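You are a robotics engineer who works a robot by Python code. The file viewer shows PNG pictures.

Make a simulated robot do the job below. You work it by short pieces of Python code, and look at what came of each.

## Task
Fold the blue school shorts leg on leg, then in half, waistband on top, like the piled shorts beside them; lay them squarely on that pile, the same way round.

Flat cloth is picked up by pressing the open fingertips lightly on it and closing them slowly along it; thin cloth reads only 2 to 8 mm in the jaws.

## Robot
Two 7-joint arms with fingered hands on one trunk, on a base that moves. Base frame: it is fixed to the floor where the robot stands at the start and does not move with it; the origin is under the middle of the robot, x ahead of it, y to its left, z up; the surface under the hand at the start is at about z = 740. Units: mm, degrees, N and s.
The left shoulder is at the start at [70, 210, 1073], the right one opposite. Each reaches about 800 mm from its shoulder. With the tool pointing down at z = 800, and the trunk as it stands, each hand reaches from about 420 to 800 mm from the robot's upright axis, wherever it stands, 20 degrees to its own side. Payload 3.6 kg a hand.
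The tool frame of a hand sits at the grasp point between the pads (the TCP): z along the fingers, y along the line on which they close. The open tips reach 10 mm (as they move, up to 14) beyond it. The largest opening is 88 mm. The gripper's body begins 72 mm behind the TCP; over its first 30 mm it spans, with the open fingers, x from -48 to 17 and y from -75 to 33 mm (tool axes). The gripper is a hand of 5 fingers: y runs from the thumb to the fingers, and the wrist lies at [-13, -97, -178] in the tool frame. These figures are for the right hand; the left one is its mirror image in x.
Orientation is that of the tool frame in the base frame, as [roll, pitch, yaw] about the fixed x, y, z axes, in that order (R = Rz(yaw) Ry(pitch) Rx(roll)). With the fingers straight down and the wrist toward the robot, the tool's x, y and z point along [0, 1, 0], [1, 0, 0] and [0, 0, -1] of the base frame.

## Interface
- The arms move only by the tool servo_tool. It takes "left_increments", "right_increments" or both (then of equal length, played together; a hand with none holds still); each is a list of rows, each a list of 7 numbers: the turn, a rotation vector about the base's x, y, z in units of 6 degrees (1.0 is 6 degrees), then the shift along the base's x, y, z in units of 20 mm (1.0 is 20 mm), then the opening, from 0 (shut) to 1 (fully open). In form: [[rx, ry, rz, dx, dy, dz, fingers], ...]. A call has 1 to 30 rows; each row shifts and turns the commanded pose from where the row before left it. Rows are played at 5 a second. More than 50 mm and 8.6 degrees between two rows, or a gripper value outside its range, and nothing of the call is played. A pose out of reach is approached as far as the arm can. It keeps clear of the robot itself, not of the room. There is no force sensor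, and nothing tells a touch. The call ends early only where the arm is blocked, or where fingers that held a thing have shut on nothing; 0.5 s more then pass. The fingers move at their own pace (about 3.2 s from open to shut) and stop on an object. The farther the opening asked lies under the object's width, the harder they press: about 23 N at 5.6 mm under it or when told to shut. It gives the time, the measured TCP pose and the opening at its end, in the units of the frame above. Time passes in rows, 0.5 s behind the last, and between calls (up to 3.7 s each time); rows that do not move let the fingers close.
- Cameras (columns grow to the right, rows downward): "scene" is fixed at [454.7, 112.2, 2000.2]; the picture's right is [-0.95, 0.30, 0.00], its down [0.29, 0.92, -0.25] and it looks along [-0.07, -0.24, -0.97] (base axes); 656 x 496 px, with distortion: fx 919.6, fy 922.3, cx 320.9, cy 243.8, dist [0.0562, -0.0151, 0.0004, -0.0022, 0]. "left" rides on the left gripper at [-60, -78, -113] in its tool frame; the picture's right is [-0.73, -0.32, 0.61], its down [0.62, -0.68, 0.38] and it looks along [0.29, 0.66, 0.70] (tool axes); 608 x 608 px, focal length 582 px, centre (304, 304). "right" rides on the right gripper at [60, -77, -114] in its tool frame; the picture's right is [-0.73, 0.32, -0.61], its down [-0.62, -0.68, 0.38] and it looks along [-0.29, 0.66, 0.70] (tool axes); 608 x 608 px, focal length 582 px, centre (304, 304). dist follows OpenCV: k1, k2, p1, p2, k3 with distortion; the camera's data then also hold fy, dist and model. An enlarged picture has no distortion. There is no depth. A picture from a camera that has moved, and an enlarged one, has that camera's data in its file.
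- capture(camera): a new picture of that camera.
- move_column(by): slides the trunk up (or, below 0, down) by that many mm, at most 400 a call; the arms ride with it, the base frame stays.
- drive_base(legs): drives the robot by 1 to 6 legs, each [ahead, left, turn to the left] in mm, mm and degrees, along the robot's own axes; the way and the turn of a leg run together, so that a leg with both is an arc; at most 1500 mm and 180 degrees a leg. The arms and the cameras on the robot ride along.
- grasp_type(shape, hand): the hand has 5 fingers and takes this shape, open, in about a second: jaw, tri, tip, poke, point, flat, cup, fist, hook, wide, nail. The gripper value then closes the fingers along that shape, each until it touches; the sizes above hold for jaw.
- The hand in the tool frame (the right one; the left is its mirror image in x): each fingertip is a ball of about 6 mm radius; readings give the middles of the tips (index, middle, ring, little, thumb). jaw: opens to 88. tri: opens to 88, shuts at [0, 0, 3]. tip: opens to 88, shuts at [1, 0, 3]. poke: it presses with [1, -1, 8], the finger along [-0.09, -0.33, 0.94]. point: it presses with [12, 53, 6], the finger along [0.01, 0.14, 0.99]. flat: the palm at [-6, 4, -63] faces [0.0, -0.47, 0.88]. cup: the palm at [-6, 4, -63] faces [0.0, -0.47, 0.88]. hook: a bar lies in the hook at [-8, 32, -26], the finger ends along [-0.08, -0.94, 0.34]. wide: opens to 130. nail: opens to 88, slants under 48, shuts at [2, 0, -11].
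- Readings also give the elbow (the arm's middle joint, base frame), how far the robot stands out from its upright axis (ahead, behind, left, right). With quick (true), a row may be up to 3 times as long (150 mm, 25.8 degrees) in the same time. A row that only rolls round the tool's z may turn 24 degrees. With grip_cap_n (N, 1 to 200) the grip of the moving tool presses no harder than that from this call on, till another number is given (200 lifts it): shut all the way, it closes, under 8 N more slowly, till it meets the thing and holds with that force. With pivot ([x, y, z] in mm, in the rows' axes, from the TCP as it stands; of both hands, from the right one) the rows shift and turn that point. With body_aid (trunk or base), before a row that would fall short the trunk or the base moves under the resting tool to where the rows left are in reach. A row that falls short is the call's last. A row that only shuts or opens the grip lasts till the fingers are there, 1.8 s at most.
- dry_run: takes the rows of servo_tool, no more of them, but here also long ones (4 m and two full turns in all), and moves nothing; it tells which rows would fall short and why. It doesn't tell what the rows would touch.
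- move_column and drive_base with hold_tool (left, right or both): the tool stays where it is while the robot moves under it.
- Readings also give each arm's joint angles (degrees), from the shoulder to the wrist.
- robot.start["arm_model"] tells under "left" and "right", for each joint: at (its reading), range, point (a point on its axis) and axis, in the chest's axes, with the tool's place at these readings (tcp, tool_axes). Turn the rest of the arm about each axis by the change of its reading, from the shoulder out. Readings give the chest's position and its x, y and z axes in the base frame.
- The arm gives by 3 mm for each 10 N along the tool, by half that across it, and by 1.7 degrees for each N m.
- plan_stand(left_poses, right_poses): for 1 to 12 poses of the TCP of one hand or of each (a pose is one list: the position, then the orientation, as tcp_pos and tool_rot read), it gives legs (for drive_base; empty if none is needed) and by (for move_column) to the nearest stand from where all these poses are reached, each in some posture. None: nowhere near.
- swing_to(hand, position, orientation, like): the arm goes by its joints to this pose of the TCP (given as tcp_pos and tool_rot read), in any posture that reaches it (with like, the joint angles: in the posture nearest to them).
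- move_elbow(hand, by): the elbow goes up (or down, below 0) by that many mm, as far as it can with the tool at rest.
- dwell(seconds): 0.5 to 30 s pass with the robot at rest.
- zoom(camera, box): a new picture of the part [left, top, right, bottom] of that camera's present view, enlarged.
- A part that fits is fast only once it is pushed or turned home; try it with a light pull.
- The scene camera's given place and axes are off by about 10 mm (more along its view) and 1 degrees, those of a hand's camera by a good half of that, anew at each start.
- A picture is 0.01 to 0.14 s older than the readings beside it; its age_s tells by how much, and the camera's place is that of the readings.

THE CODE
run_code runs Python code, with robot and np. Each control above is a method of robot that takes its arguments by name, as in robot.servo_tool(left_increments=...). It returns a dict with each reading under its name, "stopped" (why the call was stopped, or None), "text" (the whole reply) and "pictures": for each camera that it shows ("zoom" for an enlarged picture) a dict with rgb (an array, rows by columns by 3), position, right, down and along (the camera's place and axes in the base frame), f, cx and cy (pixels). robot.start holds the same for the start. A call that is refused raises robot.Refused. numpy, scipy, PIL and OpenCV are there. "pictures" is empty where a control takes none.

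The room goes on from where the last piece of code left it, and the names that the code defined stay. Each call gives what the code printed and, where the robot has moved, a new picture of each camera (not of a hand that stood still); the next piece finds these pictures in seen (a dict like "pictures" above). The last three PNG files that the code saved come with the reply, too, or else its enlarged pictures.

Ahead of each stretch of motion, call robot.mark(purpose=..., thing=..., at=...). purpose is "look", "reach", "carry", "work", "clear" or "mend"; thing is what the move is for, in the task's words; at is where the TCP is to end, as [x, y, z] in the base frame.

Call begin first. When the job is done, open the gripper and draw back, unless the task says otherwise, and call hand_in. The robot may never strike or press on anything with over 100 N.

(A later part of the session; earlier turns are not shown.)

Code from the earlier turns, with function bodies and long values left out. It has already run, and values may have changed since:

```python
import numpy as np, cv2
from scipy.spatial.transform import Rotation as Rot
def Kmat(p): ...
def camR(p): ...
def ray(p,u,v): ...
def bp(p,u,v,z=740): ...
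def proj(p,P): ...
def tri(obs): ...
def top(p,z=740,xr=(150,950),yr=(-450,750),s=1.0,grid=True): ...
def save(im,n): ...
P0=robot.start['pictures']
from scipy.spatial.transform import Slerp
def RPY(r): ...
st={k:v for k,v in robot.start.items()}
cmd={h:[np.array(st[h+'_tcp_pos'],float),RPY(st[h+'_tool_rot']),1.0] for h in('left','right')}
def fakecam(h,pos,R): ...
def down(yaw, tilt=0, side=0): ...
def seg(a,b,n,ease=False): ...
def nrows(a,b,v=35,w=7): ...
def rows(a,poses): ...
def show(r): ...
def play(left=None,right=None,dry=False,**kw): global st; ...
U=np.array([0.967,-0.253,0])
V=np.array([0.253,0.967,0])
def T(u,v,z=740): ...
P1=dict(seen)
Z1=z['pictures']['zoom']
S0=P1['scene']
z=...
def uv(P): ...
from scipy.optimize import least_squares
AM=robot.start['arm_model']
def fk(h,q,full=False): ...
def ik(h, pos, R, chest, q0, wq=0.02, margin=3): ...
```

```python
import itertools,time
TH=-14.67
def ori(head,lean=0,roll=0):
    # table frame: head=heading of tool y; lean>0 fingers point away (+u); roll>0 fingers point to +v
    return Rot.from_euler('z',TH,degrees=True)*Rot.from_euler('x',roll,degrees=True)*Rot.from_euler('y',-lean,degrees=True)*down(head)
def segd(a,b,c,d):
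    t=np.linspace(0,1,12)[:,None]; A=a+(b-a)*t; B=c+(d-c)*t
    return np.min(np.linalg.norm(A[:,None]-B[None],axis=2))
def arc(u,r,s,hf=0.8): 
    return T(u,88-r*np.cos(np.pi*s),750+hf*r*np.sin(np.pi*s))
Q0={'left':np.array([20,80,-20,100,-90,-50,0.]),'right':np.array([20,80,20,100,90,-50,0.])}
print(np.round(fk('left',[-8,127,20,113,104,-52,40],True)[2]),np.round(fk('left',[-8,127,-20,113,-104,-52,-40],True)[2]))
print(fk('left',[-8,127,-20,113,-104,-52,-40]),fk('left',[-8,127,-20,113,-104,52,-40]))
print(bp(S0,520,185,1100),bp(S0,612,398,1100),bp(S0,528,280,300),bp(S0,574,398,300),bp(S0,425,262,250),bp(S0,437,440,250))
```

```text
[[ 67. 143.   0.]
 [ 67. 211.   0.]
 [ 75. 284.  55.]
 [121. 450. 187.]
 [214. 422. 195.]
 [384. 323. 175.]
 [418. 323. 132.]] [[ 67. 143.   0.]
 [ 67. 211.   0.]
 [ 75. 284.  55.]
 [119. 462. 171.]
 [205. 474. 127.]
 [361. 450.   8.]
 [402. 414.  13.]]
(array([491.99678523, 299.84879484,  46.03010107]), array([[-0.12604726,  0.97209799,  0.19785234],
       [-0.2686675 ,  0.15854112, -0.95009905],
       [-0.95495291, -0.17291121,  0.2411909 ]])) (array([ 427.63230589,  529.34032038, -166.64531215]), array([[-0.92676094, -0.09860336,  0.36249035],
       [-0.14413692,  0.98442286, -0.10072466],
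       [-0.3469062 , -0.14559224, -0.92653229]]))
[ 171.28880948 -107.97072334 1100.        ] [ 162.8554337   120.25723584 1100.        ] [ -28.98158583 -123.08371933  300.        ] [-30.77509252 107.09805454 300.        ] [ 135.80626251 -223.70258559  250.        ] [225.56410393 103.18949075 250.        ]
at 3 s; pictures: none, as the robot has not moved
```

```python
Qn=np.array([10,90,10,100,95,-45,20.])
def evalplan(stand,far,hf,hn,lean_f=10,lean_n=0,verbose=False,ss=(0,.25,.5,.75,1),rolls=((0,0),(0,0))):
    c=T(stand[0],stand[1],stand[3]); chest=np.array([c[0],c[1],c[2],TH+stand[2]])
    near='left' if far=='right' else 'right'
    q={far:Qn,near:Qn}; worst=0; dmin=1e9; out=[]
    for s in ss:
        ch={}
        for h,u,r,hd,le,ro in((far,668,135,hf,lean_f,rolls[0]),(near,348,222,hn,lean_n,rolls[1])):
            R=ori(hd[0]+(hd[1]-hd[0])*s,le,ro[0]+(ro[1]-ro[0])*s); p=arc(u,r,s)
            q[h],e,pts=ik(h,p,R,chest,q[h]); worst=max(worst,e); ch[h]=[pts[1],pts[3],pts[5],p]
            out.append((s,h,np.round(q[h]).tolist(),round(e,1),uv(pts[3]).round().tolist()))
        d=min(segd(ch['left'][i],ch['left'][i+1],ch['right'][j],ch['right'][j+1]) for i in range(3) for j in range(3)); dmin=min(dmin,d)
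    if verbose:
        for o in out: print(o)
    return round(worst,1),round(dmin)
t=time.time()
for far,hf,hn in (('right',(80,70),(-70,-70)),('left',(-70,-80),(70,70))):
  for su in (30,60):
    for sv in (30,100,170):
      for hd in ((15,30) if far=='right' else (-15,-30)):
        print(far,su,sv,hd,evalplan((su,sv,hd,1030),far,hf,hn,ss=(0,.5,1)))
print(time.time()-t)
```

```text
right 30 30 15 (np.float64(0.0), 183)
right 30 30 30 (np.float64(5.9), 175)
right 30 100 15 (np.float64(3.3), 149)
right 30 100 30 (np.float64(55.5), 182)
right 30 170 15 (np.float64(56.0), 149)
right 30 170 30 (np.float64(104.9), 176)
right 60 30 15 (np.float64(0.0), 187)
right 60 30 30 (np.float64(0.9), 162)
right 60 100 15 (np.float64(2.7), 150)
right 60 100 30 (np.float64(49.4), 169)
right 60 170 15 (np.float64(54.4), 159)
right 60 170 30 (np.float64(97.1), 159)
left 30 30 -15 (np.float64(37.1), 155)
left 30 30 -30 (np.float64(87.4), 188)
left 30 100 -15 (np.float64(0.0), 162)
left 30 100 -30 (np.float64(37.9), 180)
left 30 170 -15 (np.float64(0.0), 196)
left 30 170 -30 (np.float64(0.0), 185)
left 60 30 -15 (np.float64(35.9), 160)
left 60 30 -30 (np.float64(80.3), 175)
left 60 100 -15 (np.float64(0.0), 162)
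left 60 100 -30 (np.float64(32.3), 168)
left 60 170 -15 (np.float64(0.0), 202)
left 60 170 -30 (np.float64(0.0), 176)
3.441312789916992
at 3 s; pictures: none, as the robot has not moved
```

```python
def evalposes(stand,poses,verbose=False):
    c=T(stand[0],stand[1],stand[3]); chest=np.array([c[0],c[1],c[2],TH+stand[2]])
    q={'left':Qn,'right':Qn}; es=[]
    for h,p,R in poses:
        q[h],e,pts=ik(h,p,R,chest,q[h]); es.append(int(round(e)))
        if verbose: print(h,uv(p),np.round(q[h]),round(e,1),uv(pts[3]).round())
    return es
f2=[('left',T(680,222,750),ori(-12)),('left',T(505,222,900),ori(-12)),('left',T(320,222,765),ori(-12,10)),
    ('right',T(680,103,750),ori(12)),('right',T(505,103,900),ori(12)),('right',T(320,103,765),ori(12,10))]
f3=[('left',T(500,270,750),ori(-5)),('left',T(400,540,960),ori(-5)),('left',T(520,540,780),ori(-5)),
    ('right',T(500,120,750),ori(5)),('right',T(400,390,960),ori(5)),('right',T(520,390,780),ori(5))]
for su in (20,50):
  for sv in (150,190,230):
    for hd in (-15,-5,5):
        s=(su,sv,hd,1030)
        print(s,evalplan(s,'left',(-75,-80),(80,80),ss=(0,.5,1)),evalposes(s,f2),evalposes(s,f3))
print(evalplan((1,-3,14.8,1030),'right',(80,70),(-80,-80),verbose=True))
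```

```text
(20, 150, -15, 1030) (np.float64(0.0), 185) [0, 0, 93, 0, 0, 10] [0, 0, 0, 0, 61, 75]
(20, 150, -5, 1030) (np.float64(7.9), 198) [0, 0, 72, 0, 0, 34] [0, 0, 0, 0, 24, 31]
(20, 150, 5, 1030) (np.float64(43.3), 196) [0, 0, 48, 0, 0, 57] [0, 0, 0, 0, 0, 0]
(20, 190, -15, 1030) (np.float64(0.1), 196) [0, 0, 69, 0, 0, 29] [0, 0, 0, 0, 31, 46]
(20, 190, -5, 1030) (np.float64(25.3), 240) [0, 0, 48, 0, 0, 56] [0, 0, 0, 0, 0, 2]
(20, 190, 5, 1030) (np.float64(64.6), 204) [0, 0, 25, 0, 0, 80] [0, 0, 0, 0, 0, 0]
(20, 230, -15, 1030) (np.float64(12.8), 226) [0, 0, 43, 0, 0, 44] [0, 8, 0, 0, 2, 18]
(20, 230, -5, 1030) (np.float64(45.7), 246) [0, 0, 22, 0, 0, 73] [0, 0, 0, 0, 0, 0]
(20, 230, 5, 1030) (np.float64(88.2), 212) [0, 0, 1, 0, 0, 101] [0, 0, 0, 0, 0, 0]
(50, 150, -15, 1030) (np.float64(0.0), 194) [0, 0, 101, 0, 0, 27] [0, 0, 0, 0, 60, 70]
(50, 150, -5, 1030) (np.float64(0.1), 183) [0, 0, 82, 0, 0, 48] [0, 0, 0, 0, 26, 27]
(50, 150, 5, 1030) (np.float64(24.6), 224) [0, 0, 62, 0, 0, 68] [0, 0, 0, 0, 0, 0]
(50, 190, -15, 1030) (np.float64(0.0), 212) [0, 0, 76, 0, 0, 48] [0, 2, 0, 0, 31, 41]
(50, 190, -5, 1030) (np.float64(6.5), 254) [0, 0, 58, 0, 0, 71] [0, 0, 0, 0, 0, 1]
(50, 190, 5, 1030) (np.float64(46.9), 232) [0, 0, 38, 0, 0, 92] [0, 0, 0, 0, 0, 0]
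(50, 230, -15, 1030) (np.float64(0.1), 224) [0, 0, 51, 0, 0, 66] [0, 22, 0, 0, 2, 13]
(50, 230, -5, 1030) (np.float64(28.1), 265) [0, 0, 33, 0, 0, 92] [0, 13, 0, 0, 0, 0]
(50, 230, 5, 1030) (np.float64(71.6), 236) [0, 0, 15, 0, 0, 114] [0, 0, 0, 0, 0, 0]
(0, 'right', [52.0, 33.0, -38.0, 69.0, 74.0, -69.0, -53.0], np.float64(0.0), [375.0, -278.0, 884.0])
(0, 'left', [47.0, -5.0, -72.0, 100.0, 51.0, -76.0, -6.0], np.float64(0.0), [247.0, 222.0, 831.0])
(0.25, 'right', [60.0, 30.0, -39.0, 73.0, 70.0, -75.0, -42.0], np.float64(0.0), [395.0, -258.0, 912.0])
(0.25, 'left', [70.0, 5.0, -69.0, 112.0, 74.0, -78.0, 6.0], np.float64(0.0), [296.0, 293.0, 937.0])
(0.5, 'right', [67.0, 18.0, -43.0, 65.0, 63.0, -74.0, -33.0], np.float64(0.0), [413.0, -188.0, 936.0])
(0.5, 'left', [77.0, 33.0, -60.0, 122.0, 97.0, -78.0, -8.0], np.float64(0.0), [233.0, 427.0, 983.0])
(0.75, 'right', [71.0, 3.0, -47.0, 47.0, 58.0, -64.0, -31.0], np.float64(0.0), [405.0, -105.0, 950.0])
(0.75, 'left', [65.0, 59.0, -56.0, 119.0, 108.0, -78.0, -38.0], np.float64(0.0), [113.0, 502.0, 969.0])
(1, 'right', [71.0, -10.0, -47.0, 22.0, 58.0, -49.0, -40.0], np.float64(0.0), [381.0, -44.0, 955.0])
(1, 'left', [51.0, 64.0, -61.0, 109.0, 104.0, -68.0, -61.0], np.float64(0.0), [69.0, 508.0, 943.0])
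(np.float64(0.0), 186)
at 3 s; pictures: none, as the robot has not moved
```

```python
X,e=tri([(P0['scene'],38,102),(P0['right'],404,519)]);print(uv(X),e)
print(uv(bp(S0,335,89,X[2])))
def multi(a,wps,ns):
    out=[]
    for b,n in zip(wps,ns):
        out+=seg(a,b,n); a=b
    return out
def foldpath(u,r,hd,le,ss,ro=(0,0),g=0): return [[arc(u,r,s),ori(hd[0]+(hd[1]-hd[0])*s,le[0]+(le[1]-le[0])*s,ro[0]+(ro[1]-ro[0])*s),g] for s in ss]
ss=np.linspace(0,1,13)
for hf,lf,hn in [((80,65),(10,15),(-80,-80)),((75,60),(10,20),(-70,-70))]:
    Lf=foldpath(348,222,hn,(0,0),ss); Rf=foldpath(668,135,hf,lf,ss)
    L=multi(cmd['left'],[[Lf[0][0]+[0,0,90],Lf[0][1],.6]],[12])+Lf
    Rr=multi(cmd['right'],[[Rf[0][0]+[0,0,90],Rf[0][1],.6]],[12])+Rf
    r=play(left=L,right=Rr,dry=True)
print(r.keys())
```

```text
[ 756.9 -335.8  829.2] [array([ 10.8, -27.7]), array([-27.4, -45.6])]
[ 366.6 -296.5  829.2]
right hand would fall short: row 12, 13, 14, 15, 16, 17, 18, 19, 20, 21, 22, 23, 24, 25 (row 12: joint 1, 2, 5 at its end (1 is at the shoulder); short by 7.0 mm and 1.0 degrees; another posture of the arm reaches the last pose; with body_aid the robot looks for a place from which the rows are in reach)
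left fingertips at the last pose, as now bent (base frame): [[405.0, 164.0, 749.0], [419.0, 162.0, 748.0], [433.0, 161.0, 751.0], [446.0, 162.0, 767.0], [418.0, 262.0, 749.0]]
right fingertips at the last pose, as now bent (base frame): [[729.0, 88.0, 753.0], [740.0, 80.0, 755.0], [750.0, 71.0, 761.0], [754.0, 63.0, 780.0], [670.0, 8.0, 744.0]]
right hand would fall short: row 13, 14, 15, 16, 17, 18, 19, 20, 21, 22, 23, 24, 25 (row 13: joint 1, 2, 5 at its end (1 is at the shoulder); short by 91.0 mm and 0.0 degrees; another posture of the arm reaches the last pose; with body_aid the robot looks for a place from which the rows are in reach)
left fingertips at the last pose, as now bent (base frame): [[413.0, 163.0, 749.0], [427.0, 163.0, 748.0], [441.0, 165.0, 751.0], [454.0, 168.0, 767.0], [409.0, 262.0, 749.0]]
right fingertips at the last pose, as now bent (base frame): [[732.0, 86.0, 756.0], [742.0, 77.0, 759.0], [750.0, 67.0, 766.0], [752.0, 58.0, 785.0], [668.0, 11.0, 741.0]]
dict_keys(['stopped', 'text', 'right hand would fall short', 'left fingertips at the last pose, as now bent (base frame)', 'right fingertips at the last pose, as now bent (base frame)', 'pictures'])
at 3 s; pictures: scene
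```

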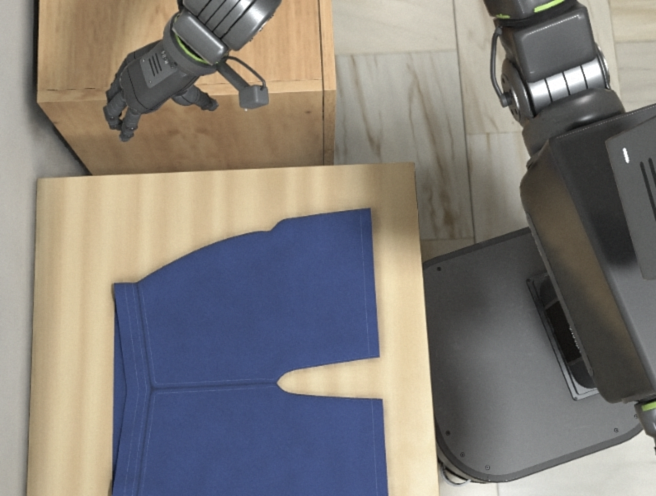

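```python
X,e=tri([(P0['scene'],38,102),(P0['right'],350.4,452.3)]);print(uv(X),e)
print(uv(bp(S0,335,89,X[2])))
ch=np.array([2.3,0,1073,0.1])
for hf,lf in [((80,65),(10,15)),((75,55),(10,15))]:
  for q0 in ([120,45,-110,70,75,-60,0],[90,35,-70,70,75,-60,-30]):
    q=np.array(q0,float)
    for w in foldpath(668,135,hf,lf,[0,.25,.5,.75,1]):
        q,e,pts=ik('right',w[0],w[1],ch,q); print(hf,np.round(q),round(e,1),uv(pts[3]).round(),uv(pts[5]).round())
    print()
```

```text
[ 784.  -320.7  786.1] [array([-0.1, -3.9]), array([-4.7, -4. ])]
[ 365.  -315.6  786.1]
(80, 65) [ 73.  42. -89.  66. 109. -42. -58.] 0.0 [ 397. -300. 1002.] [ 632. -144.  924.]
(80, 65) [ 83.  41. -92.  74. 102. -43. -40.] 0.0 [ 406. -297. 1041.] [ 622. -104.  999.]
(80, 65) [ 88.  29. -95.  70.  93. -42. -22.] 0.0 [ 425. -231. 1060.] [ 612.   -8. 1028.]
(80, 65) [ 85.  11. -97.  54.  87. -37. -14.] 0.0 [ 424. -138. 1042.] [602.  88. 994.]
(80, 65) [ 76.  -2. -98.  33.  87. -29. -17.] 0.0 [396. -71. 995.] [593. 130. 914.]

(80, 65) [ 61.  40. -67.  66.  93. -52. -56.] 0.0 [ 385. -297.  962.] [ 632. -144.  924.]
(80, 65) [ 69.  39. -68.  74.  86. -55. -39.] 0.0 [ 398. -292.  991.] [ 622. -104.  999.]
(80, 65) [ 74.  27. -70.  70.  77. -54. -24.] 0.0 [ 418. -226. 1005.] [ 612.   -8. 1028.]
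(80, 65) [ 74.  10. -74.  54.  69. -47. -17.] 0.0 [ 415. -136.  998.] [602.  88. 994.]
(80, 65) [ 69.  -3. -75.  33.  66. -36. -20.] 0.0 [388. -71. 972.] [593. 130. 914.]

(75, 55) [ 74.  43. -92.  69. 107. -38. -51.] 0.0 [ 396. -307. 1006.] [ 624. -144.  923.]
(75, 55) [ 84.  43. -95.  77.  96. -39. -28.] 0.0 [ 404. -303. 1046.] [ 612. -103.  997.]
(75, 55) [ 89.  30. -97.  73.  84. -39.  -7.] 0.0 [ 424. -236. 1064.] [ 600.   -5. 1025.]
(75, 55) [ 85.  12. -99.  58.  75. -36.   7.] 0.0 [ 424. -143. 1045.] [589.  93. 990.]
(75, 55) [  77.   -1. -102.   40.   68.  -28.   12.] 0.0 [400. -79. 998.] [578. 136. 910.]

(75, 55) [ 61.  41. -69.  69.  91. -48. -48.] 0.0 [ 383. -304.  964.] [ 624. -144.  923.]
(75, 55) [ 69.  41. -69.  77.  82. -51. -29.] 0.0 [ 395. -299.  992.] [ 612. -103.  997.]
(75, 55) [ 74.  28. -71.  73.  70. -52. -11.] 0.0 [ 417. -232. 1004.] [ 600.   -5. 1025.]
(75, 55) [ 73.  12. -75.  58.  59. -47.  -1.] 0.0 [ 415. -142.  994.] [589.  93. 990.]
(75, 55) [ 68.  -1. -77.  40.  51. -36.   4.] 0.0 [390. -81. 966.] [578. 136. 910.]
at 3 s; pictures: none, as the robot has not moved
```

```python
def ori2(head,side=0,tilt=0):
    # table-frame heading of tool y; tilt>0: fingers point toward tool y ; side>0: fingers point to the left of the heading
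    return down(head+TH,tilt,side)
Rw=ori2(80,-10); print(Rw.as_matrix().round(2))
pw=T(665,-50,830)
qg,e,pts=ik('right',pw,Rw,ch,np.array([85,45,-95,75,100,-42,-50.])); print(qg.round(),e)
q0=np.array(st['right_joint angles'])
for t in np.linspace(0,1,9):
    P,Rt,pts=fk('right',q0+(qg-q0)*t,True); print(uv(P+ch[:3]),uv(pts[3]+ch[:3]),(Rt[:,2]).round(2))
```

```text
[[-0.89  0.42  0.16]
 [ 0.41  0.91 -0.07]
 [-0.17  0.   -0.98]]
[ 84.  45. -93.  73. 108. -48. -49.] 0.003205947532429712
[ 545.  -173.4 1069.2] [ 233.1 -401.5 1261.6] [ 0.  0. -1.]
[ 562.6 -255.6 1060. ] [ 208.8 -442.8 1217.3] [ 0.05  0.08 -1.  ]
[ 572.6 -308.2 1021.7] [ 200.7 -468.7 1162.9] [ 0.07  0.16 -0.98]
[ 584.2 -321.9  966.4] [ 210.7 -477.7 1107.2] [ 0.07  0.24 -0.97]
[ 600.  -296.8  909.7] [ 237.4 -469.7 1059. ] [ 0.05  0.28 -0.96]
[ 617.6 -242.3  864. ] [ 276.3 -446.5 1025.7] [ 0.02  0.28 -0.96]
[ 633.5 -173.2  835.3] [ 320.9 -410.9 1012.3] [ 0.01  0.22 -0.97]
[ 647.6 -105.3  824.1] [ 363.6 -366.5 1020.3] [ 0.05  0.1  -0.99]
[664.3 -51.1 830. ] [ 397.5 -317.2 1048.1] [ 0.16 -0.07 -0.98]
at 3 s; pictures: none, as the robot has not moved
```

```python
def rpy(R): return [float(x) for x in R.as_euler('xyz',degrees=True)]
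def fl(p): return [float(round(x,1)) for x in p]
pw=T(665,-52,845)
robot.mark(purpose='reach',thing='blue shorts, waistband corner',at=fl(pw))
r=robot.swing_to(hand='right',position=fl(pw),orientation=rpy(Rw),like=[84,45,-93,73,108,-48,-49]); st=r
cmd['right']=[pw,Rw,1.0]; show(r)
Rh=ori2(-82); ph=T(348,-136,835)
mid=[T(400,90,960),Slerp([0,1],Rot.concatenate([cmd['left'][1],Rh]))(0.55),.75]
L=multi(cmd['left'],[mid,[ph,Rh,.55]],[11,9])
Rr=seg(cmd['right'],[pw,Rw,.55],20)
r=play(left=L,right=Rr,dry=True)
```

```text
left [428.9, 320.5, 1045.5] [-161.3, 0.3, 104.9] grip 87.8 q [163.1, 62.2, -145.5, 112.7, 106.1, -81.0, 51.6] elb [139.0, 474.0, 1217.0] err [-1.1  0.5  0.5]
right [629.8, -218.5, 845.0] [180.0, 9.9, 155.0] grip 87.8 q [82.7, 46.4, -87.4, 75.0, 104.1, -51.7, -46.7] elb [301.0, -412.0, 1046.0] err [-0.1  0.   0. ]
t 6.6 stopped None chest [2.9, 0.3, 1073.6] base [0.1, -3.1, 0.1]
every row is in reach
left fingertips at the last pose, as now bent (base frame): [[290.0, -267.0, 834.0], [304.0, -270.0, 833.0], [318.0, -271.0, 836.0], [331.0, -271.0, 852.0], [307.0, -169.0, 835.0]]
right fingertips at the last pose, as now bent (base frame): [[646.0, -172.0, 842.0], [659.0, -177.0, 844.0], [671.0, -183.0, 849.0], [680.0, -189.0, 867.0], [609.0, -264.0, 844.0]]
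at 7 s; pictures: scene, right
```

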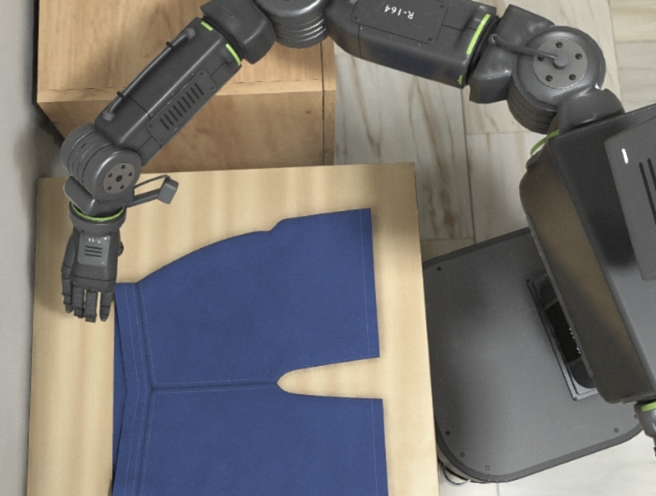

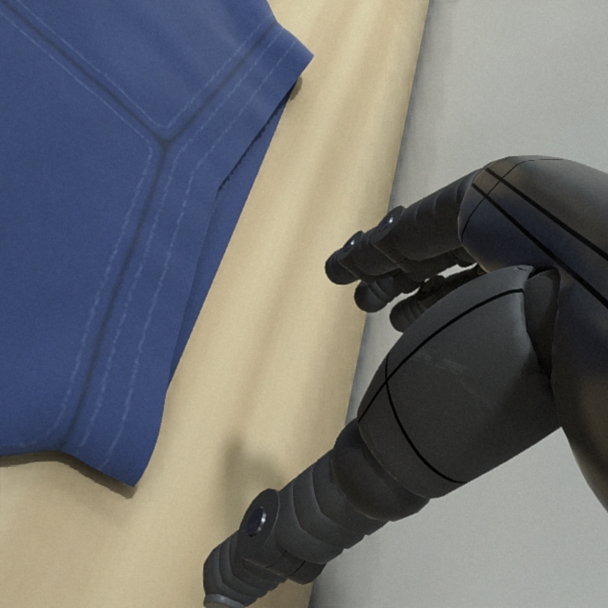

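```python
P2=dict(seen)
robot.mark(purpose='reach',thing='blue shorts, right hem corner',at=fl(ph))
r=play(left=L,right=Rr)
print(r['left_fingertips'],r['right_fingertips'])
```

```text
left [301.4, -218.7, 835.9] [179.8, 0.2, -6.4] grip 47.3 q [97.8, -5.7, -106.8, 102.2, 83.9, -34.8, 16.2] elb [371.0, 152.0, 1106.0] err [-0.7  0.9  0.9]
right [629.8, -218.2, 845.2] [-180.0, 9.8, 155.5] grip 47.8 q [82.8, 46.3, -87.3, 75.0, 104.3, -52.1, -47.0] elb [301.0, -412.0, 1046.0] err [-0.1  0.3  0.2]
t 11.8 stopped None chest [3.4, -1.6, 1073.3] base [0.1, -3.1, 0.1]
[[-4.6, 30.0, 4.1], [9.1, 30.4, 3.6], [22.8, 31.1, 0.4], [36.7, 32.0, -10.2], [0.2, -30.2, 2.7]] [[4.7, 30.2, 2.7], [-8.2, 29.7, 3.8], [-23.3, 30.1, 0.0], [-35.6, 32.6, -9.7], [-0.5, -30.4, 1.7]]
at 12 s; pictures: scene, right, left
```

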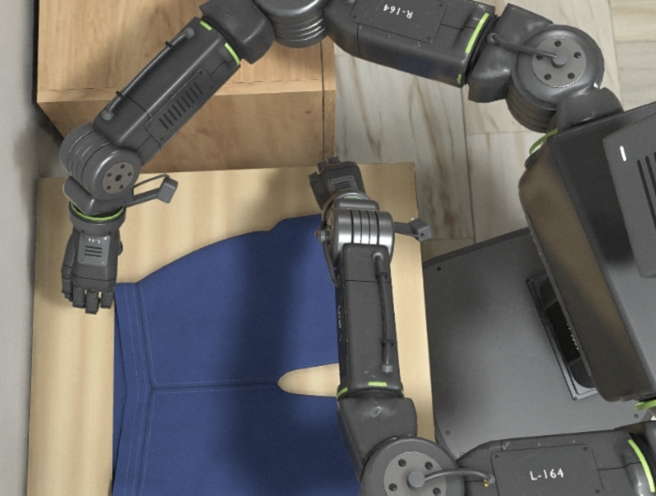

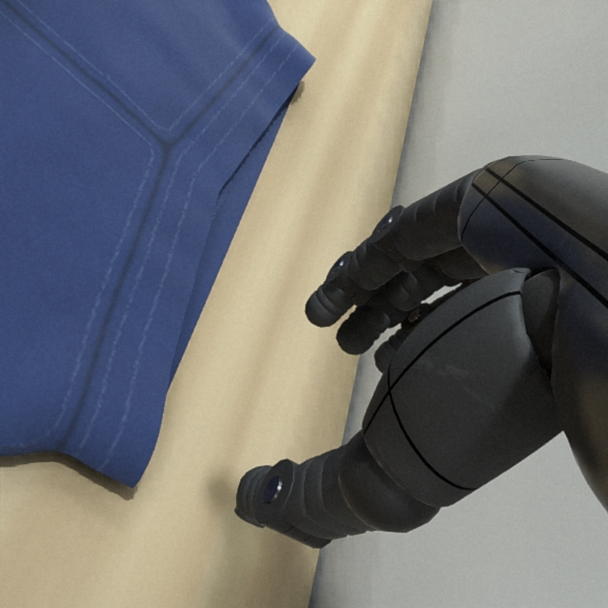

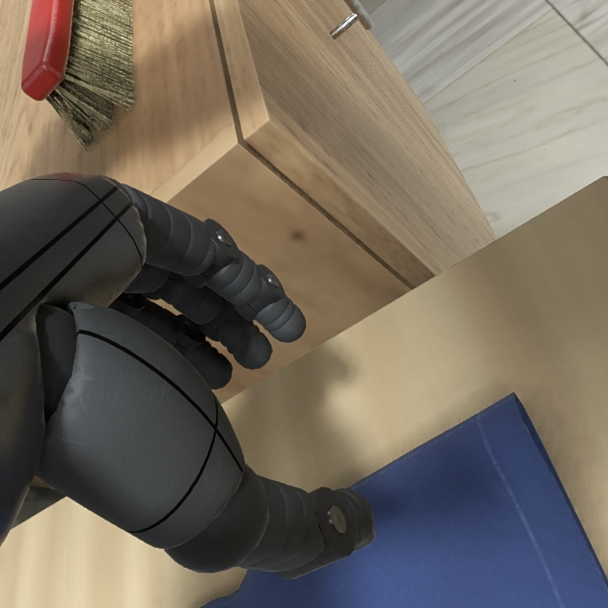

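```python
P3=dict(seen); st3=dict(st)
def crops(items,name,w=14,k=9,cols=6):
    tiles=[]
    for lab,p,u,v in items:
        M=np.array([[k,0,-(u-w)*k],[0,k,-(v-w)*k]],float)
        t=cv2.warpAffine(p['rgb'],M,(2*w*k,2*w*k),flags=cv2.INTER_CUBIC)
        t=np.clip((t/255.)**0.75*255,0,255).astype(np.uint8)
        for d in range(-10,11,5):
            for e in range(-10,11,5): cv2.circle(t,((w+d)*k,(w+e)*k),1,(255,255,0),-1)
        cv2.circle(t,(w*k,w*k),3,(255,0,0),1); cv2.putText(t,lab,(3,12),0,.45,(0,255,0),1); tiles.append(t)
    while len(tiles)%cols: tiles.append(np.zeros_like(tiles[0]))
    save(np.vstack([np.hstack(tiles[i:i+cols]) for i in range(0,len(tiles),cols)]),name)
IM=dict(S=S0,R0=P0['right'],L0=P0['left'],L1=P1['left'],R2=P2['right'],R3=P3['right'],L3=P3['left'])
OB=[('Wr','S',114,283),('Wr','R0',60,305),('Wr','R2',134,486),('Wl','L0',511.5,236),('Wl','R2',313,55),('cw','S',152,387),('cw','R2',163,143),
('Hr','S',370.5,208),('Hr','L3',514,393),('tfr','S',38,178),('tfr','R0',257.5,383),('tnr','S',414.5,162),('tnr','L3',606,176),('cab','S',335,89),('cab','L3',270,120),
('wl2','L0',523,277),('wl2','R2',277,22),('wr2','S',138,282),('wr2','R2',60,451),('wr2','R0',22,327),('g','L0',425,546),('g','L1',571,150),('b','L0',393,529),('b','L1',551,132)]
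crops([(a+' '+b,IM[b],u,v) for a,b,u,v in OB],'c.png')
```

```text
at 12 s; pictures: c.png
```

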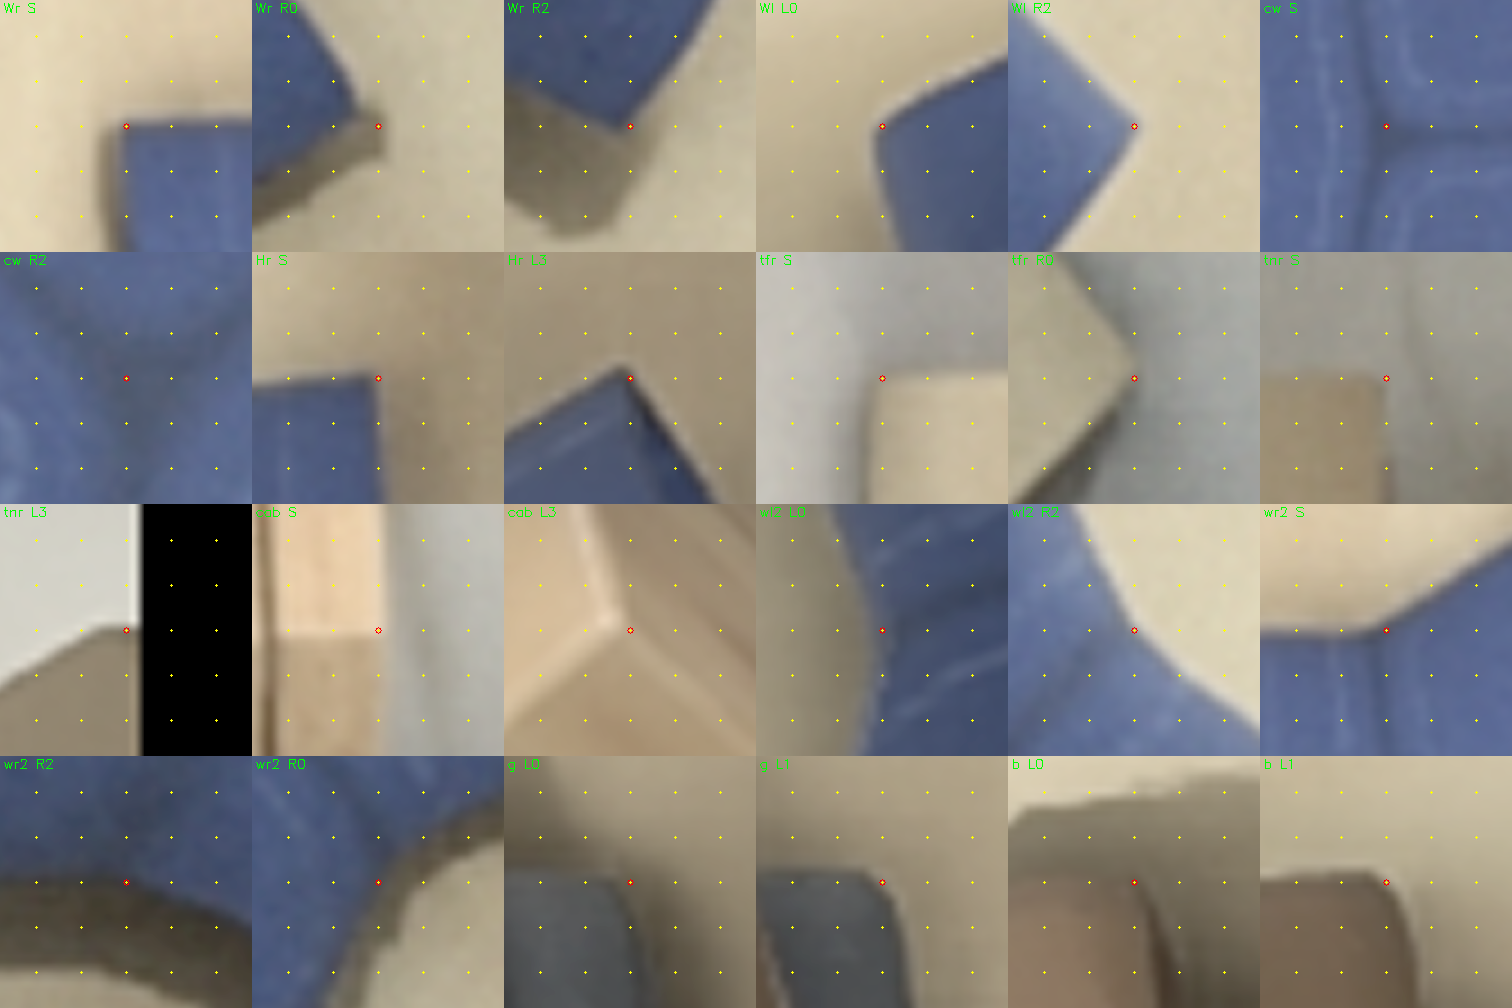

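```python
from scipy.ndimage import map_coordinates,gaussian_filter
OB=[('Wr','S',113.5,282.6),('Wr','R0',58,303.7),('Wr','R2',133.3,487),('Wl','L0',510.5,236),('Wl','R2',313.6,55.3),('cw','S',151,388),('cw','R2',163.5,144),
('Hr','S',370.3,207.5),('Hr','L3',513.3,391.7),('tfr','S',36.7,177.5),('tfr','R0',258,382.7),('tnr','S',414.3,161.3),('tnr','L3',604.5,175),('cab','S',335.7,89.6),('cab','L3',268.7,119.7),
('wl2','L0',522.7,277),('wl2','R2',277,22),('wr2','S',137,282.3),('wr2','R2',60,451),('wr2','R0',23,326),('g','L0',424,546),('g','L1',570.5,149.7),('b','L0',393,529),('b','L1',550.3,131.7)]
def edgepts(p,a,b,n=8,w=5):
    a=np.array(a,float);b=np.array(b,float);d=(b-a)/np.linalg.norm(b-a);nn=np.array([-d[1],d[0]])
    im=gaussian_filter(p['rgb'].astype(float),(0.7,0.7,0)); out=[]
    for t in np.linspace(0,1,n):
        c=a+(b-a)*t; s=np.arange(-w,w+.01,.2); pr=0
        for o in (-2,-1,0,1,2):
            q=c+o*d+s[:,None]*nn
            pr=pr+np.stack([map_coordinates(im[...,k],[q[:,1],q[:,0]],order=3,mode='nearest') for k in range(3)],1)
        g=np.abs(np.gradient(pr[:,0]-pr[:,2])); out.append(c+s[np.argmax(g)]*nn)
    return out
ED=[('far','S',(37,190),(28,485)),('near','S',(415,170),(438,485)),('right','S',(50,177),(405,162)),
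('far','R0',(10,70),(250,374)),('right','R0',(250,390),(50,598)),('far','L0',(285,248),(600,65)),('far','R2',(428,10),(393,195)),('far','R2',(366,315),(348,415)),
('right','L3',(235,397),(595,180)),('near','L1',(340,515),(600,521))]
EP=[(e,i,q) for e,i,a,b in ED for q in edgepts(IM[i],a,b)]
# fingertips in the hand pictures
for i,h,s in(('R2','right',robot.start),('L3','left',st3),('R3','right',st3)):
    Rt=RPY(st3[h+'_tool_rot']).as_matrix() if i!='R2' else Rw.as_matrix(); tp=np.array(st3[h+'_tcp_pos'])
    print(i,proj(IM[i],[tp+Rt@np.array(f) for f in s[h+'_fingertips']]).round(1).tolist())
def corr(p,x):
    q=dict(p); R=camR(p)@Rot.from_rotvec(np.radians(x[3:6])).as_matrix()
    q['position']=np.array(p['position'])+camR(p)@x[:3]; q['right'],q['down'],q['along']=R.T; return q
def BA(OB,EP,FT=[],zprior=(740,10)):
    names=sorted({o[0] for o in OB}); X0=[tri([(IM[i],u,v) for n,i,u,v in OB if n==k])[0] for k in names]
    x0=np.r_[np.zeros(18),740,TH,256,795,-218,np.ravel(X0)]
    def cams(x): return {i:corr(p,x[{'S':0,'R':6,'L':12}[i[0]]:][:6]) for i,p in IM.items()}
    def f(x):
        C=cams(x); X=dict(zip(names,x[23:].reshape(-1,3))); r=[]
        for n,i,u,v in OB: r+=list((proj(C[i],X[n])[0]-[u,v])/(1.5 if n in('g','b','wl2','wr2','cw') else .7))
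        a=np.radians(x[19]);Uu=np.array([np.cos(a),np.sin(a),0]);Vv=np.array([-np.sin(a),np.cos(a),0])
        for e,i,q in EP:
            P=bp(C[i],q[0],q[1],x[18]); d={'near':P@Uu-x[20],'far':P@Uu-x[21],'right':P@Vv-x[22]}[e]
            r.append(d/(np.linalg.norm(P-C[i]['position'])/C[i]['f'])/1.5)
        for i,Pw,u,v in FT: r+=list((proj(C[i],Pw)[0]-[u,v])/3)
        r+=[(X['tfr'][2]-x[18])/.3,(X['tnr'][2]-x[18])/.3,(x[18]-zprior[0])/zprior[1]]
        r+=list(x[:6]/[7,7,12,.7,.7,.7])+list(x[6:12]/[3.5,3.5,5,.4,.4,.4])+list(x[12:18]/[3.5,3.5,5,.4,.4,.4])
        return np.array(r)
    s=least_squares(f,x0,loss='soft_l1'); x=s.x
    sd=np.sqrt(np.diag(np.linalg.inv(s.jac.T@s.jac)))
    print('cost',s.cost,len(s.fun));print(x[:18].reshape(3,6).round(2));print(x[18:23].round(2),sd[18:23].round(2))
    for n,X in zip(names,x[23:].reshape(-1,3)): print(n,uv(X))
    return x,s
xb,s=BA(OB,EP)
print(s.fun.round(1))
```

```text
R2 [[337.3, 278.4], [367.5, 304.2], [404.6, 328.6], [472.3, 341.6], [220.5, 618.5]]
L3 [[294.2, 328.6], [259.6, 355.3], [219.9, 377.5], [161.7, 392.2], [359.0, 531.0]]
R3 [[318.4, 322.6], [346.9, 352.0], [391.3, 377.2], [445.0, 385.6], [253.8, 528.5]]
cost 11.789795287655563 149
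[[ 2.830e+00 -2.540e+00 -7.350e+00  1.000e-02  3.800e-01  1.090e+00]
 [-1.620e+00  3.750e+00 -1.275e+01  1.700e-01 -6.000e-02  9.000e-02]
 [ 1.510e+00 -1.020e+00 -8.410e+00 -3.100e-01  2.500e-01 -3.000e-01]]
[ 739.64  -15.83  245.2   790.57 -213.67] [3.98 0.27 1.68 2.35 2.38]
Hr [ 309.9 -150.7  748.6]
Wl [678.9 224.8 758.9]
Wr [676.1 -66.2 747.7]
b [517.1 351.9 767.8]
cab [ 348.  -312.1  799.3]
cw [625.3  83.  746.9]
g [506.3 341.3 752.9]
tfr [ 784.7 -230.1  739.6]
tnr [ 240.8 -218.4  739.6]
wl2 [649.4 228.7 752.4]
wr2 [644.9 -65.3 745.6]
[ 0.1  0.1 -0.4  0.4  0.2  0.1 -0.1 -0.2 -0.3 -0.1  1.1  0.1  0.2  0.1
  0.1 -0.3  0.   0.1  0.6  0.1  0.4 -0.2 -1.2  0.1  0.1 -0.1  0.6 -0.3
 -0.1  0.2  0.   0.1  0.1  0.  -0.4 -0.2 -0.4 -0.   0.2 -0.8  0.1  0.1
 -0.1 -0.2  0.2  0.2 -0.2 -0.3 -0.2 -0.2 -0.3 -0.2 -0.3 -0.2 -0.3 -0.4
  0.   0.1  0.2  0.   0.1 -0.   0.   0.1  0.  -0.2 -0.1 -0.  -0.1  0.
 -0.2 -0.2  0.1  0.2 -0.1  0.  -0.1  0.2  0.2  0.  -0.3 -0.2 -0.1 -0.1
 -0.2 -0.1  0.4  0.2  0.   0.3  0.1  0.2  0.1  0.1  0.2  0.1 -0.3 -0.2
 -0.1 -0.2 -0.1  0.1  0.  -0.1  0.1 -0.   0.1  0.1  0.  -0.1  0.   0.1
  2.6 -0.1  0.1 -0.7 -0.5  1.1 -0.4  0.1  0.2  0.1  0.1  0.1 -0.1 -0.1
 -0.2 -0.3 -0.1 -0.  -0.   0.4 -0.4 -0.6  0.   0.5  1.6 -0.5  1.1 -2.6
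  0.4 -0.1  0.2  0.4 -0.3 -1.7 -0.8  0.6 -0.7]
at 12 s; pictures: none, as the robot has not moved
```

```python
def C(p,k): return corr(p,xb[{'scene':0,'right':6,'left':12}[k]:][:6])
def tips(s,h):
    Rt=RPY(s[h+'_tool_rot']).as_matrix(); return np.array([np.array(s[h+'_tcp_pos'])+Rt@np.array(f) for f in s[h+'_fingertips']])
def overlay(p,k,pts,name,box=None,sc=3,rad=6,gam=.6):
    c=C(p,k); im=((p['rgb']/255.)**gam*255).astype(np.uint8); im=cv2.resize(im,None,fx=sc,fy=sc,interpolation=cv2.INTER_CUBIC)
    for P in pts:
        u,v=proj(c,P)[0]; d=(P-c['position'])@c['along']
        cv2.circle(im,(int((u+.5)*sc),int((v+.5)*sc)),int(rad*c['f']/d*sc),(255,0,0),1)
    if box: im=im[box[1]*sc:box[3]*sc,box[0]*sc:box[2]*sc]
    save(im,name)
overlay(P3['right'],'right',tips(st3,'right'),'o1.png',(200,260,450,560))
overlay(P3['left'],'left',tips(st3,'left'),'o2.png',(170,270,420,570))
overlay(P3['scene'],'scene',np.r_[tips(st3,'left'),tips(st3,'right')],'o3.png',(40,130,440,330))
```

```text
at 12 s; pictures: o1.png, o2.png, o3.png
```

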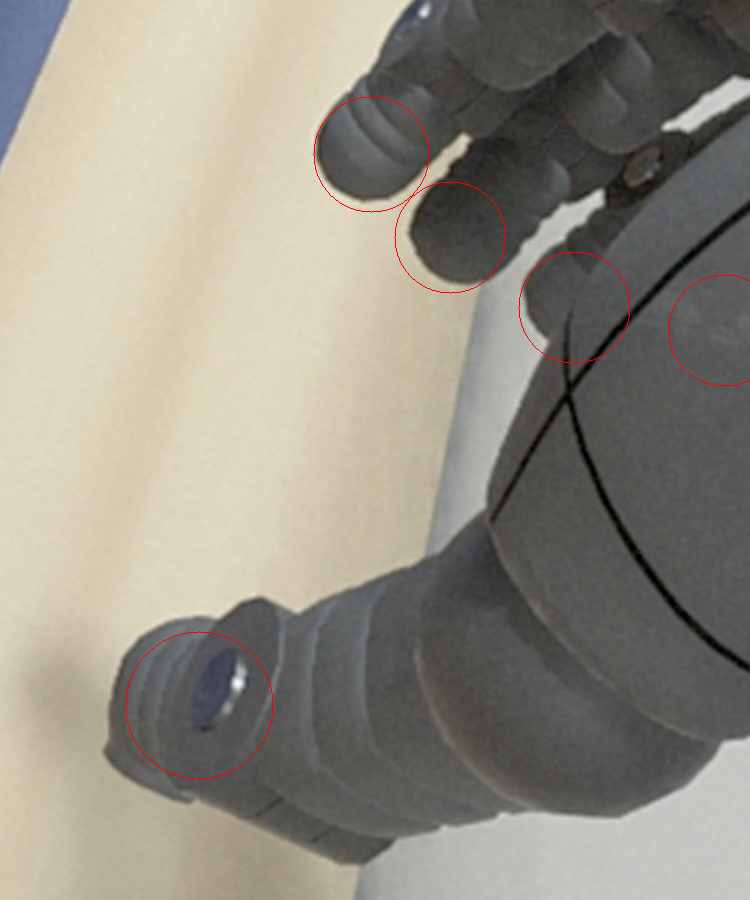

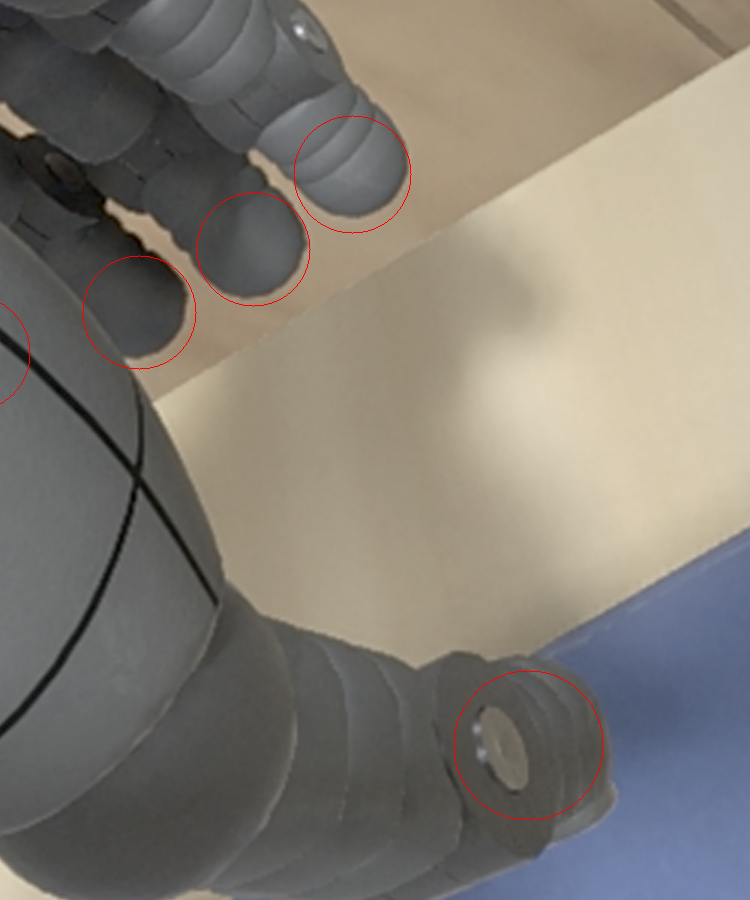

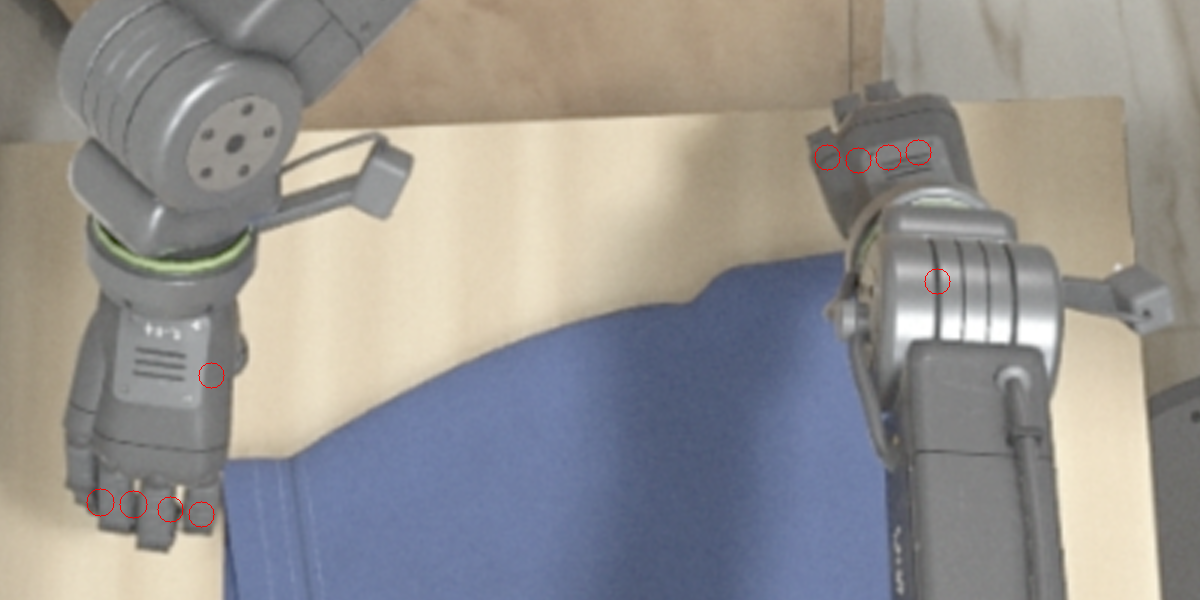

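```python
TH=-15.83; a=np.radians(TH); U=np.array([np.cos(a),np.sin(a),0]);V=np.array([-np.sin(a),np.cos(a),0])
def topT(p,k,z=745,ur=(230,800),vr=(-240,640),s=1.4,step=50,grid=True,gam=.8):
    c=C(p,k); us=np.arange(ur[1],ur[0],-1/s); vs=np.arange(vr[1],vr[0],-1/s)
    A,B=np.meshgrid(us,vs,indexing='ij'); P=A.ravel()[:,None]*U+B.ravel()[:,None]*V+[0,0,z]
    m=proj(c,P).reshape(A.shape+(2,)).astype(np.float32)
    im=cv2.remap(p['rgb'],m[...,0],m[...,1],cv2.INTER_CUBIC); im=((im/255.)**gam*255).astype(np.uint8)
    if grid:
        ov=im.copy()
        for x in range(int(np.ceil(ur[0]/step)*step),ur[1],step):
            r=int((ur[1]-x)*s); cv2.line(ov,(0,r),(im.shape[1],r),(255,0,0),1)
        for y in range(int(np.ceil(vr[0]/step)*step),vr[1],step):
            cc=int((vr[1]-y)*s); cv2.line(ov,(cc,0),(cc,im.shape[0]),(255,0,0),1)
        im=cv2.addWeighted(ov,.3,im,.7,0)
        for x in range(int(np.ceil(ur[0]/step)*step),ur[1],step): cv2.putText(im,str(x),(2,int((ur[1]-x)*s)-2),0,.4,(255,255,0),1)
        for y in range(int(np.ceil(vr[0]/step)*step),vr[1],step): cv2.putText(im,str(y),(int((vr[1]-y)*s)+2,12),0,.4,(255,255,0),1)
    return im
A=topT(S0,'scene',746);B=topT(P1['left'],'left',765);D=topT(P0['left'],'left',748)
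M=A.copy(); c0=int((640-335)*1.4); M[:,:c0]=B[:,:c0]; c1=int((640-235)*1.4); M[:,c0:c1]=D[:,c0:c1]; save(M,'m.png')
cS=C(S0,'scene')
for n,(a,b) in dict(Wr=(113.5,282.6),Wr2=(137,282.3),Hr=(370.3,207.5),Hri=(379.2,356.7),Hli=(382.3,399),crotch=(276,383),cw=(151,388),notch=(270,230)).items(): print(n,uv(bp(cS,a,b,746)))
cL=C(P1['left'],'left')
for n,(a,b,z) in dict(fl=(298,199,768),fr=(550.3,131.7,768),wl=(398,445,765),h1=(287,357,755),h2=(303,372,760),gw=(407,448,752)).items(): print(n,uv(bp(cL,a,b,z)))
print(uv(st['left_tcp_pos']),uv(st['right_tcp_pos']))
```

```text
Wr [678.1 -52.9 746. ]
Wr2 [645.5 -51.7 746. ]
Hr [ 313.  -144.8  746. ]
Hri [314.   68.5 746. ]
Hli [313.4 125.8 746. ]
crotch [456.7  97.3 746. ]
cw [626.   95.5 746. ]
notch [ 457.6 -118.4  746. ]
fl [505.9 563.2 768. ]
fr [509.6 362.4 768. ]
wl [299.5 493.5 765. ]
h1 [374.1 588.6 755. ]
h2 [359.8 571.5 760. ]
gw [296.4 491.1 752. ]
[ 349.6 -128.2  835.9] [665.4 -38.1 845.2]
at 12 s; pictures: m.png
```

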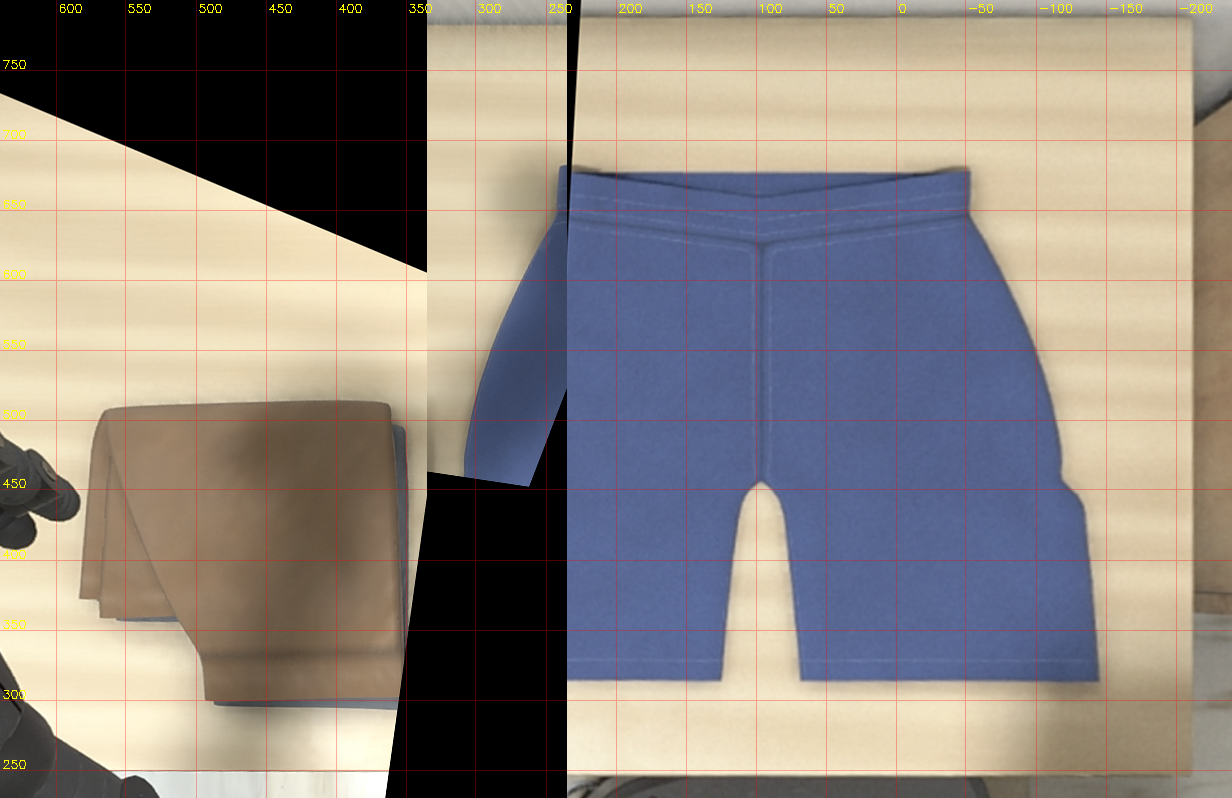

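```python
VC=96.5
def fold1(s):
    c,sn=np.cos(np.pi*s),np.sin(np.pi*s)
    return ([T(335,VC-222*c,752+185*sn),ori2(-85-10*s,0,0),0],[T(660,VC-132*c,752+110*sn),ori2(98-22*s,-10-3*s,0),0])
for zc in (1073,1010):
    ch=np.array([3,0,zc,0.1]); q={h:np.array(st[h+'_joint angles']) for h in('left','right')}
    for s in (0,.25,.5,.75,1):
        for h,w in zip(('left','right'),fold1(s)):
            q[h],e,pts=ik(h,w[0],w[1],ch,q[h]); print(zc,s,h,q[h].round(),round(e,1),uv(pts[3]).round())
```

```text
1073 0 left [  88.   -8. -115.   98.   77.  -29.   12.] 0.0 [ 317.  237. 1053.]
1073 0 right [ 71.  38. -82.  58. 113. -57. -79.] 0.0 [ 407. -276.  992.]
1073 0.25 left [  99.    8. -101.  112.   96.  -41.   -1.] 0.0 [ 298.  320. 1119.]
1073 0.25 right [ 79.  39. -84.  67. 108. -56. -60.] 0.0 [ 415. -276. 1030.]
1073 0.5 left [ 99.  38. -92. 122. 114. -56. -27.] 0.0 [ 211.  452. 1113.]
1073 0.5 right [ 85.  27. -87.  63. 101. -53. -44.] 0.0 [ 431. -212. 1049.]
1073 0.75 left [ 90.  61. -93. 116. 121. -67. -60.] 0.0 [ 110.  514. 1073.]
1073 0.75 right [ 83.   9. -90.  46.  97. -47. -37.] 0.0 [ 424. -117. 1037.]
1073 1 left [ 76.  61. -99. 102. 118. -62. -84.] 0.0 [  99.  514. 1028.]
1073 1 right [ 75. -10. -88.  16.  99. -41. -47.] 0.1 [380. -27. 998.]
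1010 0 left [  95.   -6. -109.  102.   84.  -33.   11.] 0.0 [ 316.  247. 1029.]
1010 0 right [ 77.  41. -83.  64. 113. -61. -73.] 0.0 [ 409. -290.  959.]
1010 0.25 left [103.   9. -93. 112. 104. -48.  -3.] 0.0 [ 292.  324. 1080.]
1010 0.25 right [ 86.  40. -84.  69. 109. -61. -57.] 0.0 [ 417. -280.  996.]
1010 0.5 left [102.  37. -83. 119. 120. -64. -25.] 0.0 [ 211.  448. 1067.]
1010 0.5 right [ 91.  27. -86.  63. 103. -58. -42.] 0.0 [ 432. -212. 1018.]
1010 0.75 left [ 93.  60. -84. 116. 125. -75. -55.] 0.0 [ 112.  513. 1022.]
1010 0.75 right [ 89.  10. -90.  49.  99. -52. -34.] 0.0 [ 427. -122. 1008.]
1010 1 left [ 79.  64. -91. 107. 119. -70. -78.] 0.0 [ 87. 519. 979.]
1010 1 right [ 82.  -1. -93.  35.  95. -44. -32.] 0.0 [408. -67. 969.]
at 12 s; pictures: none, as the robot has not moved
```

```python
gl=T(335,-123,764); gr=T(659,-32,764)
robot.mark(purpose='reach',thing='blue shorts, right edge',at=fl(gl))
r=robot.move_column(by=-60); st=r
for h in('left','right'): cmd[h][0]=cmd[h][0]+[0,0,-60]
show(r)
L=seg(cmd['left'],[gl,ori2(-85,0,0),.55],4,True); Rr=seg(cmd['right'],[gr,ori2(98,-10,0),.55],4,True)
r=play(left=L,right=Rr)
print(tips(r,'left').round(1),tips(r,'right').round(1))
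```

```text
left [301.4, -219.0, 776.3] [179.8, 0.1, -6.4] grip 47.3 q [97.8, -5.7, -106.7, 102.1, 84.0, -34.9, 16.0] elb [371.0, 152.0, 1046.0] err [-0.7  0.6  1.3]
right [629.9, -218.5, 785.5] [-180.0, 9.8, 155.5] grip 47.8 q [83.2, 46.2, -87.8, 74.9, 104.7, -51.9, -47.2] elb [302.0, -412.0, 987.0] err [0.  0.  0.5]
t 13.2 stopped None chest [3.1, -1.5, 1012.8] base [0.1, -3.1, 0.1]
left [288.1, -208.8, 765.2] [179.9, 0.3, -10.5] grip 47.3 q [90.3, -3.2, -102.9, 104.2, 80.5, -40.7, 10.8] elb [375.0, 165.0, 1009.0] err [-0.6  0.9  1.2]
right [624.9, -210.6, 764.2] [179.8, 10.0, 172.1] grip 47.8 q [78.9, 42.0, -83.7, 66.0, 113.4, -60.3, -71.1] elb [313.0, -394.0, 969.0] err [-0.4 -0.   0.2]
t 14.6 stopped None chest [3.1, -1.4, 1013.8] base [0.1, -3.1, 0.1]
[[ 278.1 -237.5  761.2]
 [ 291.5 -240.4  761.6]
 [ 304.8 -243.5  764.7]
 [ 318.4 -246.9  775.3]
 [ 293.8 -179.1  762.4]] [[ 624.9 -180.1  760.8]
 [ 637.6 -182.4  762. ]
 [ 651.7 -183.9  768.3]
 [ 662.4 -182.9  780. ]
 [ 621.5 -240.8  762.5]]
at 15 s; pictures: scene, right, left
```

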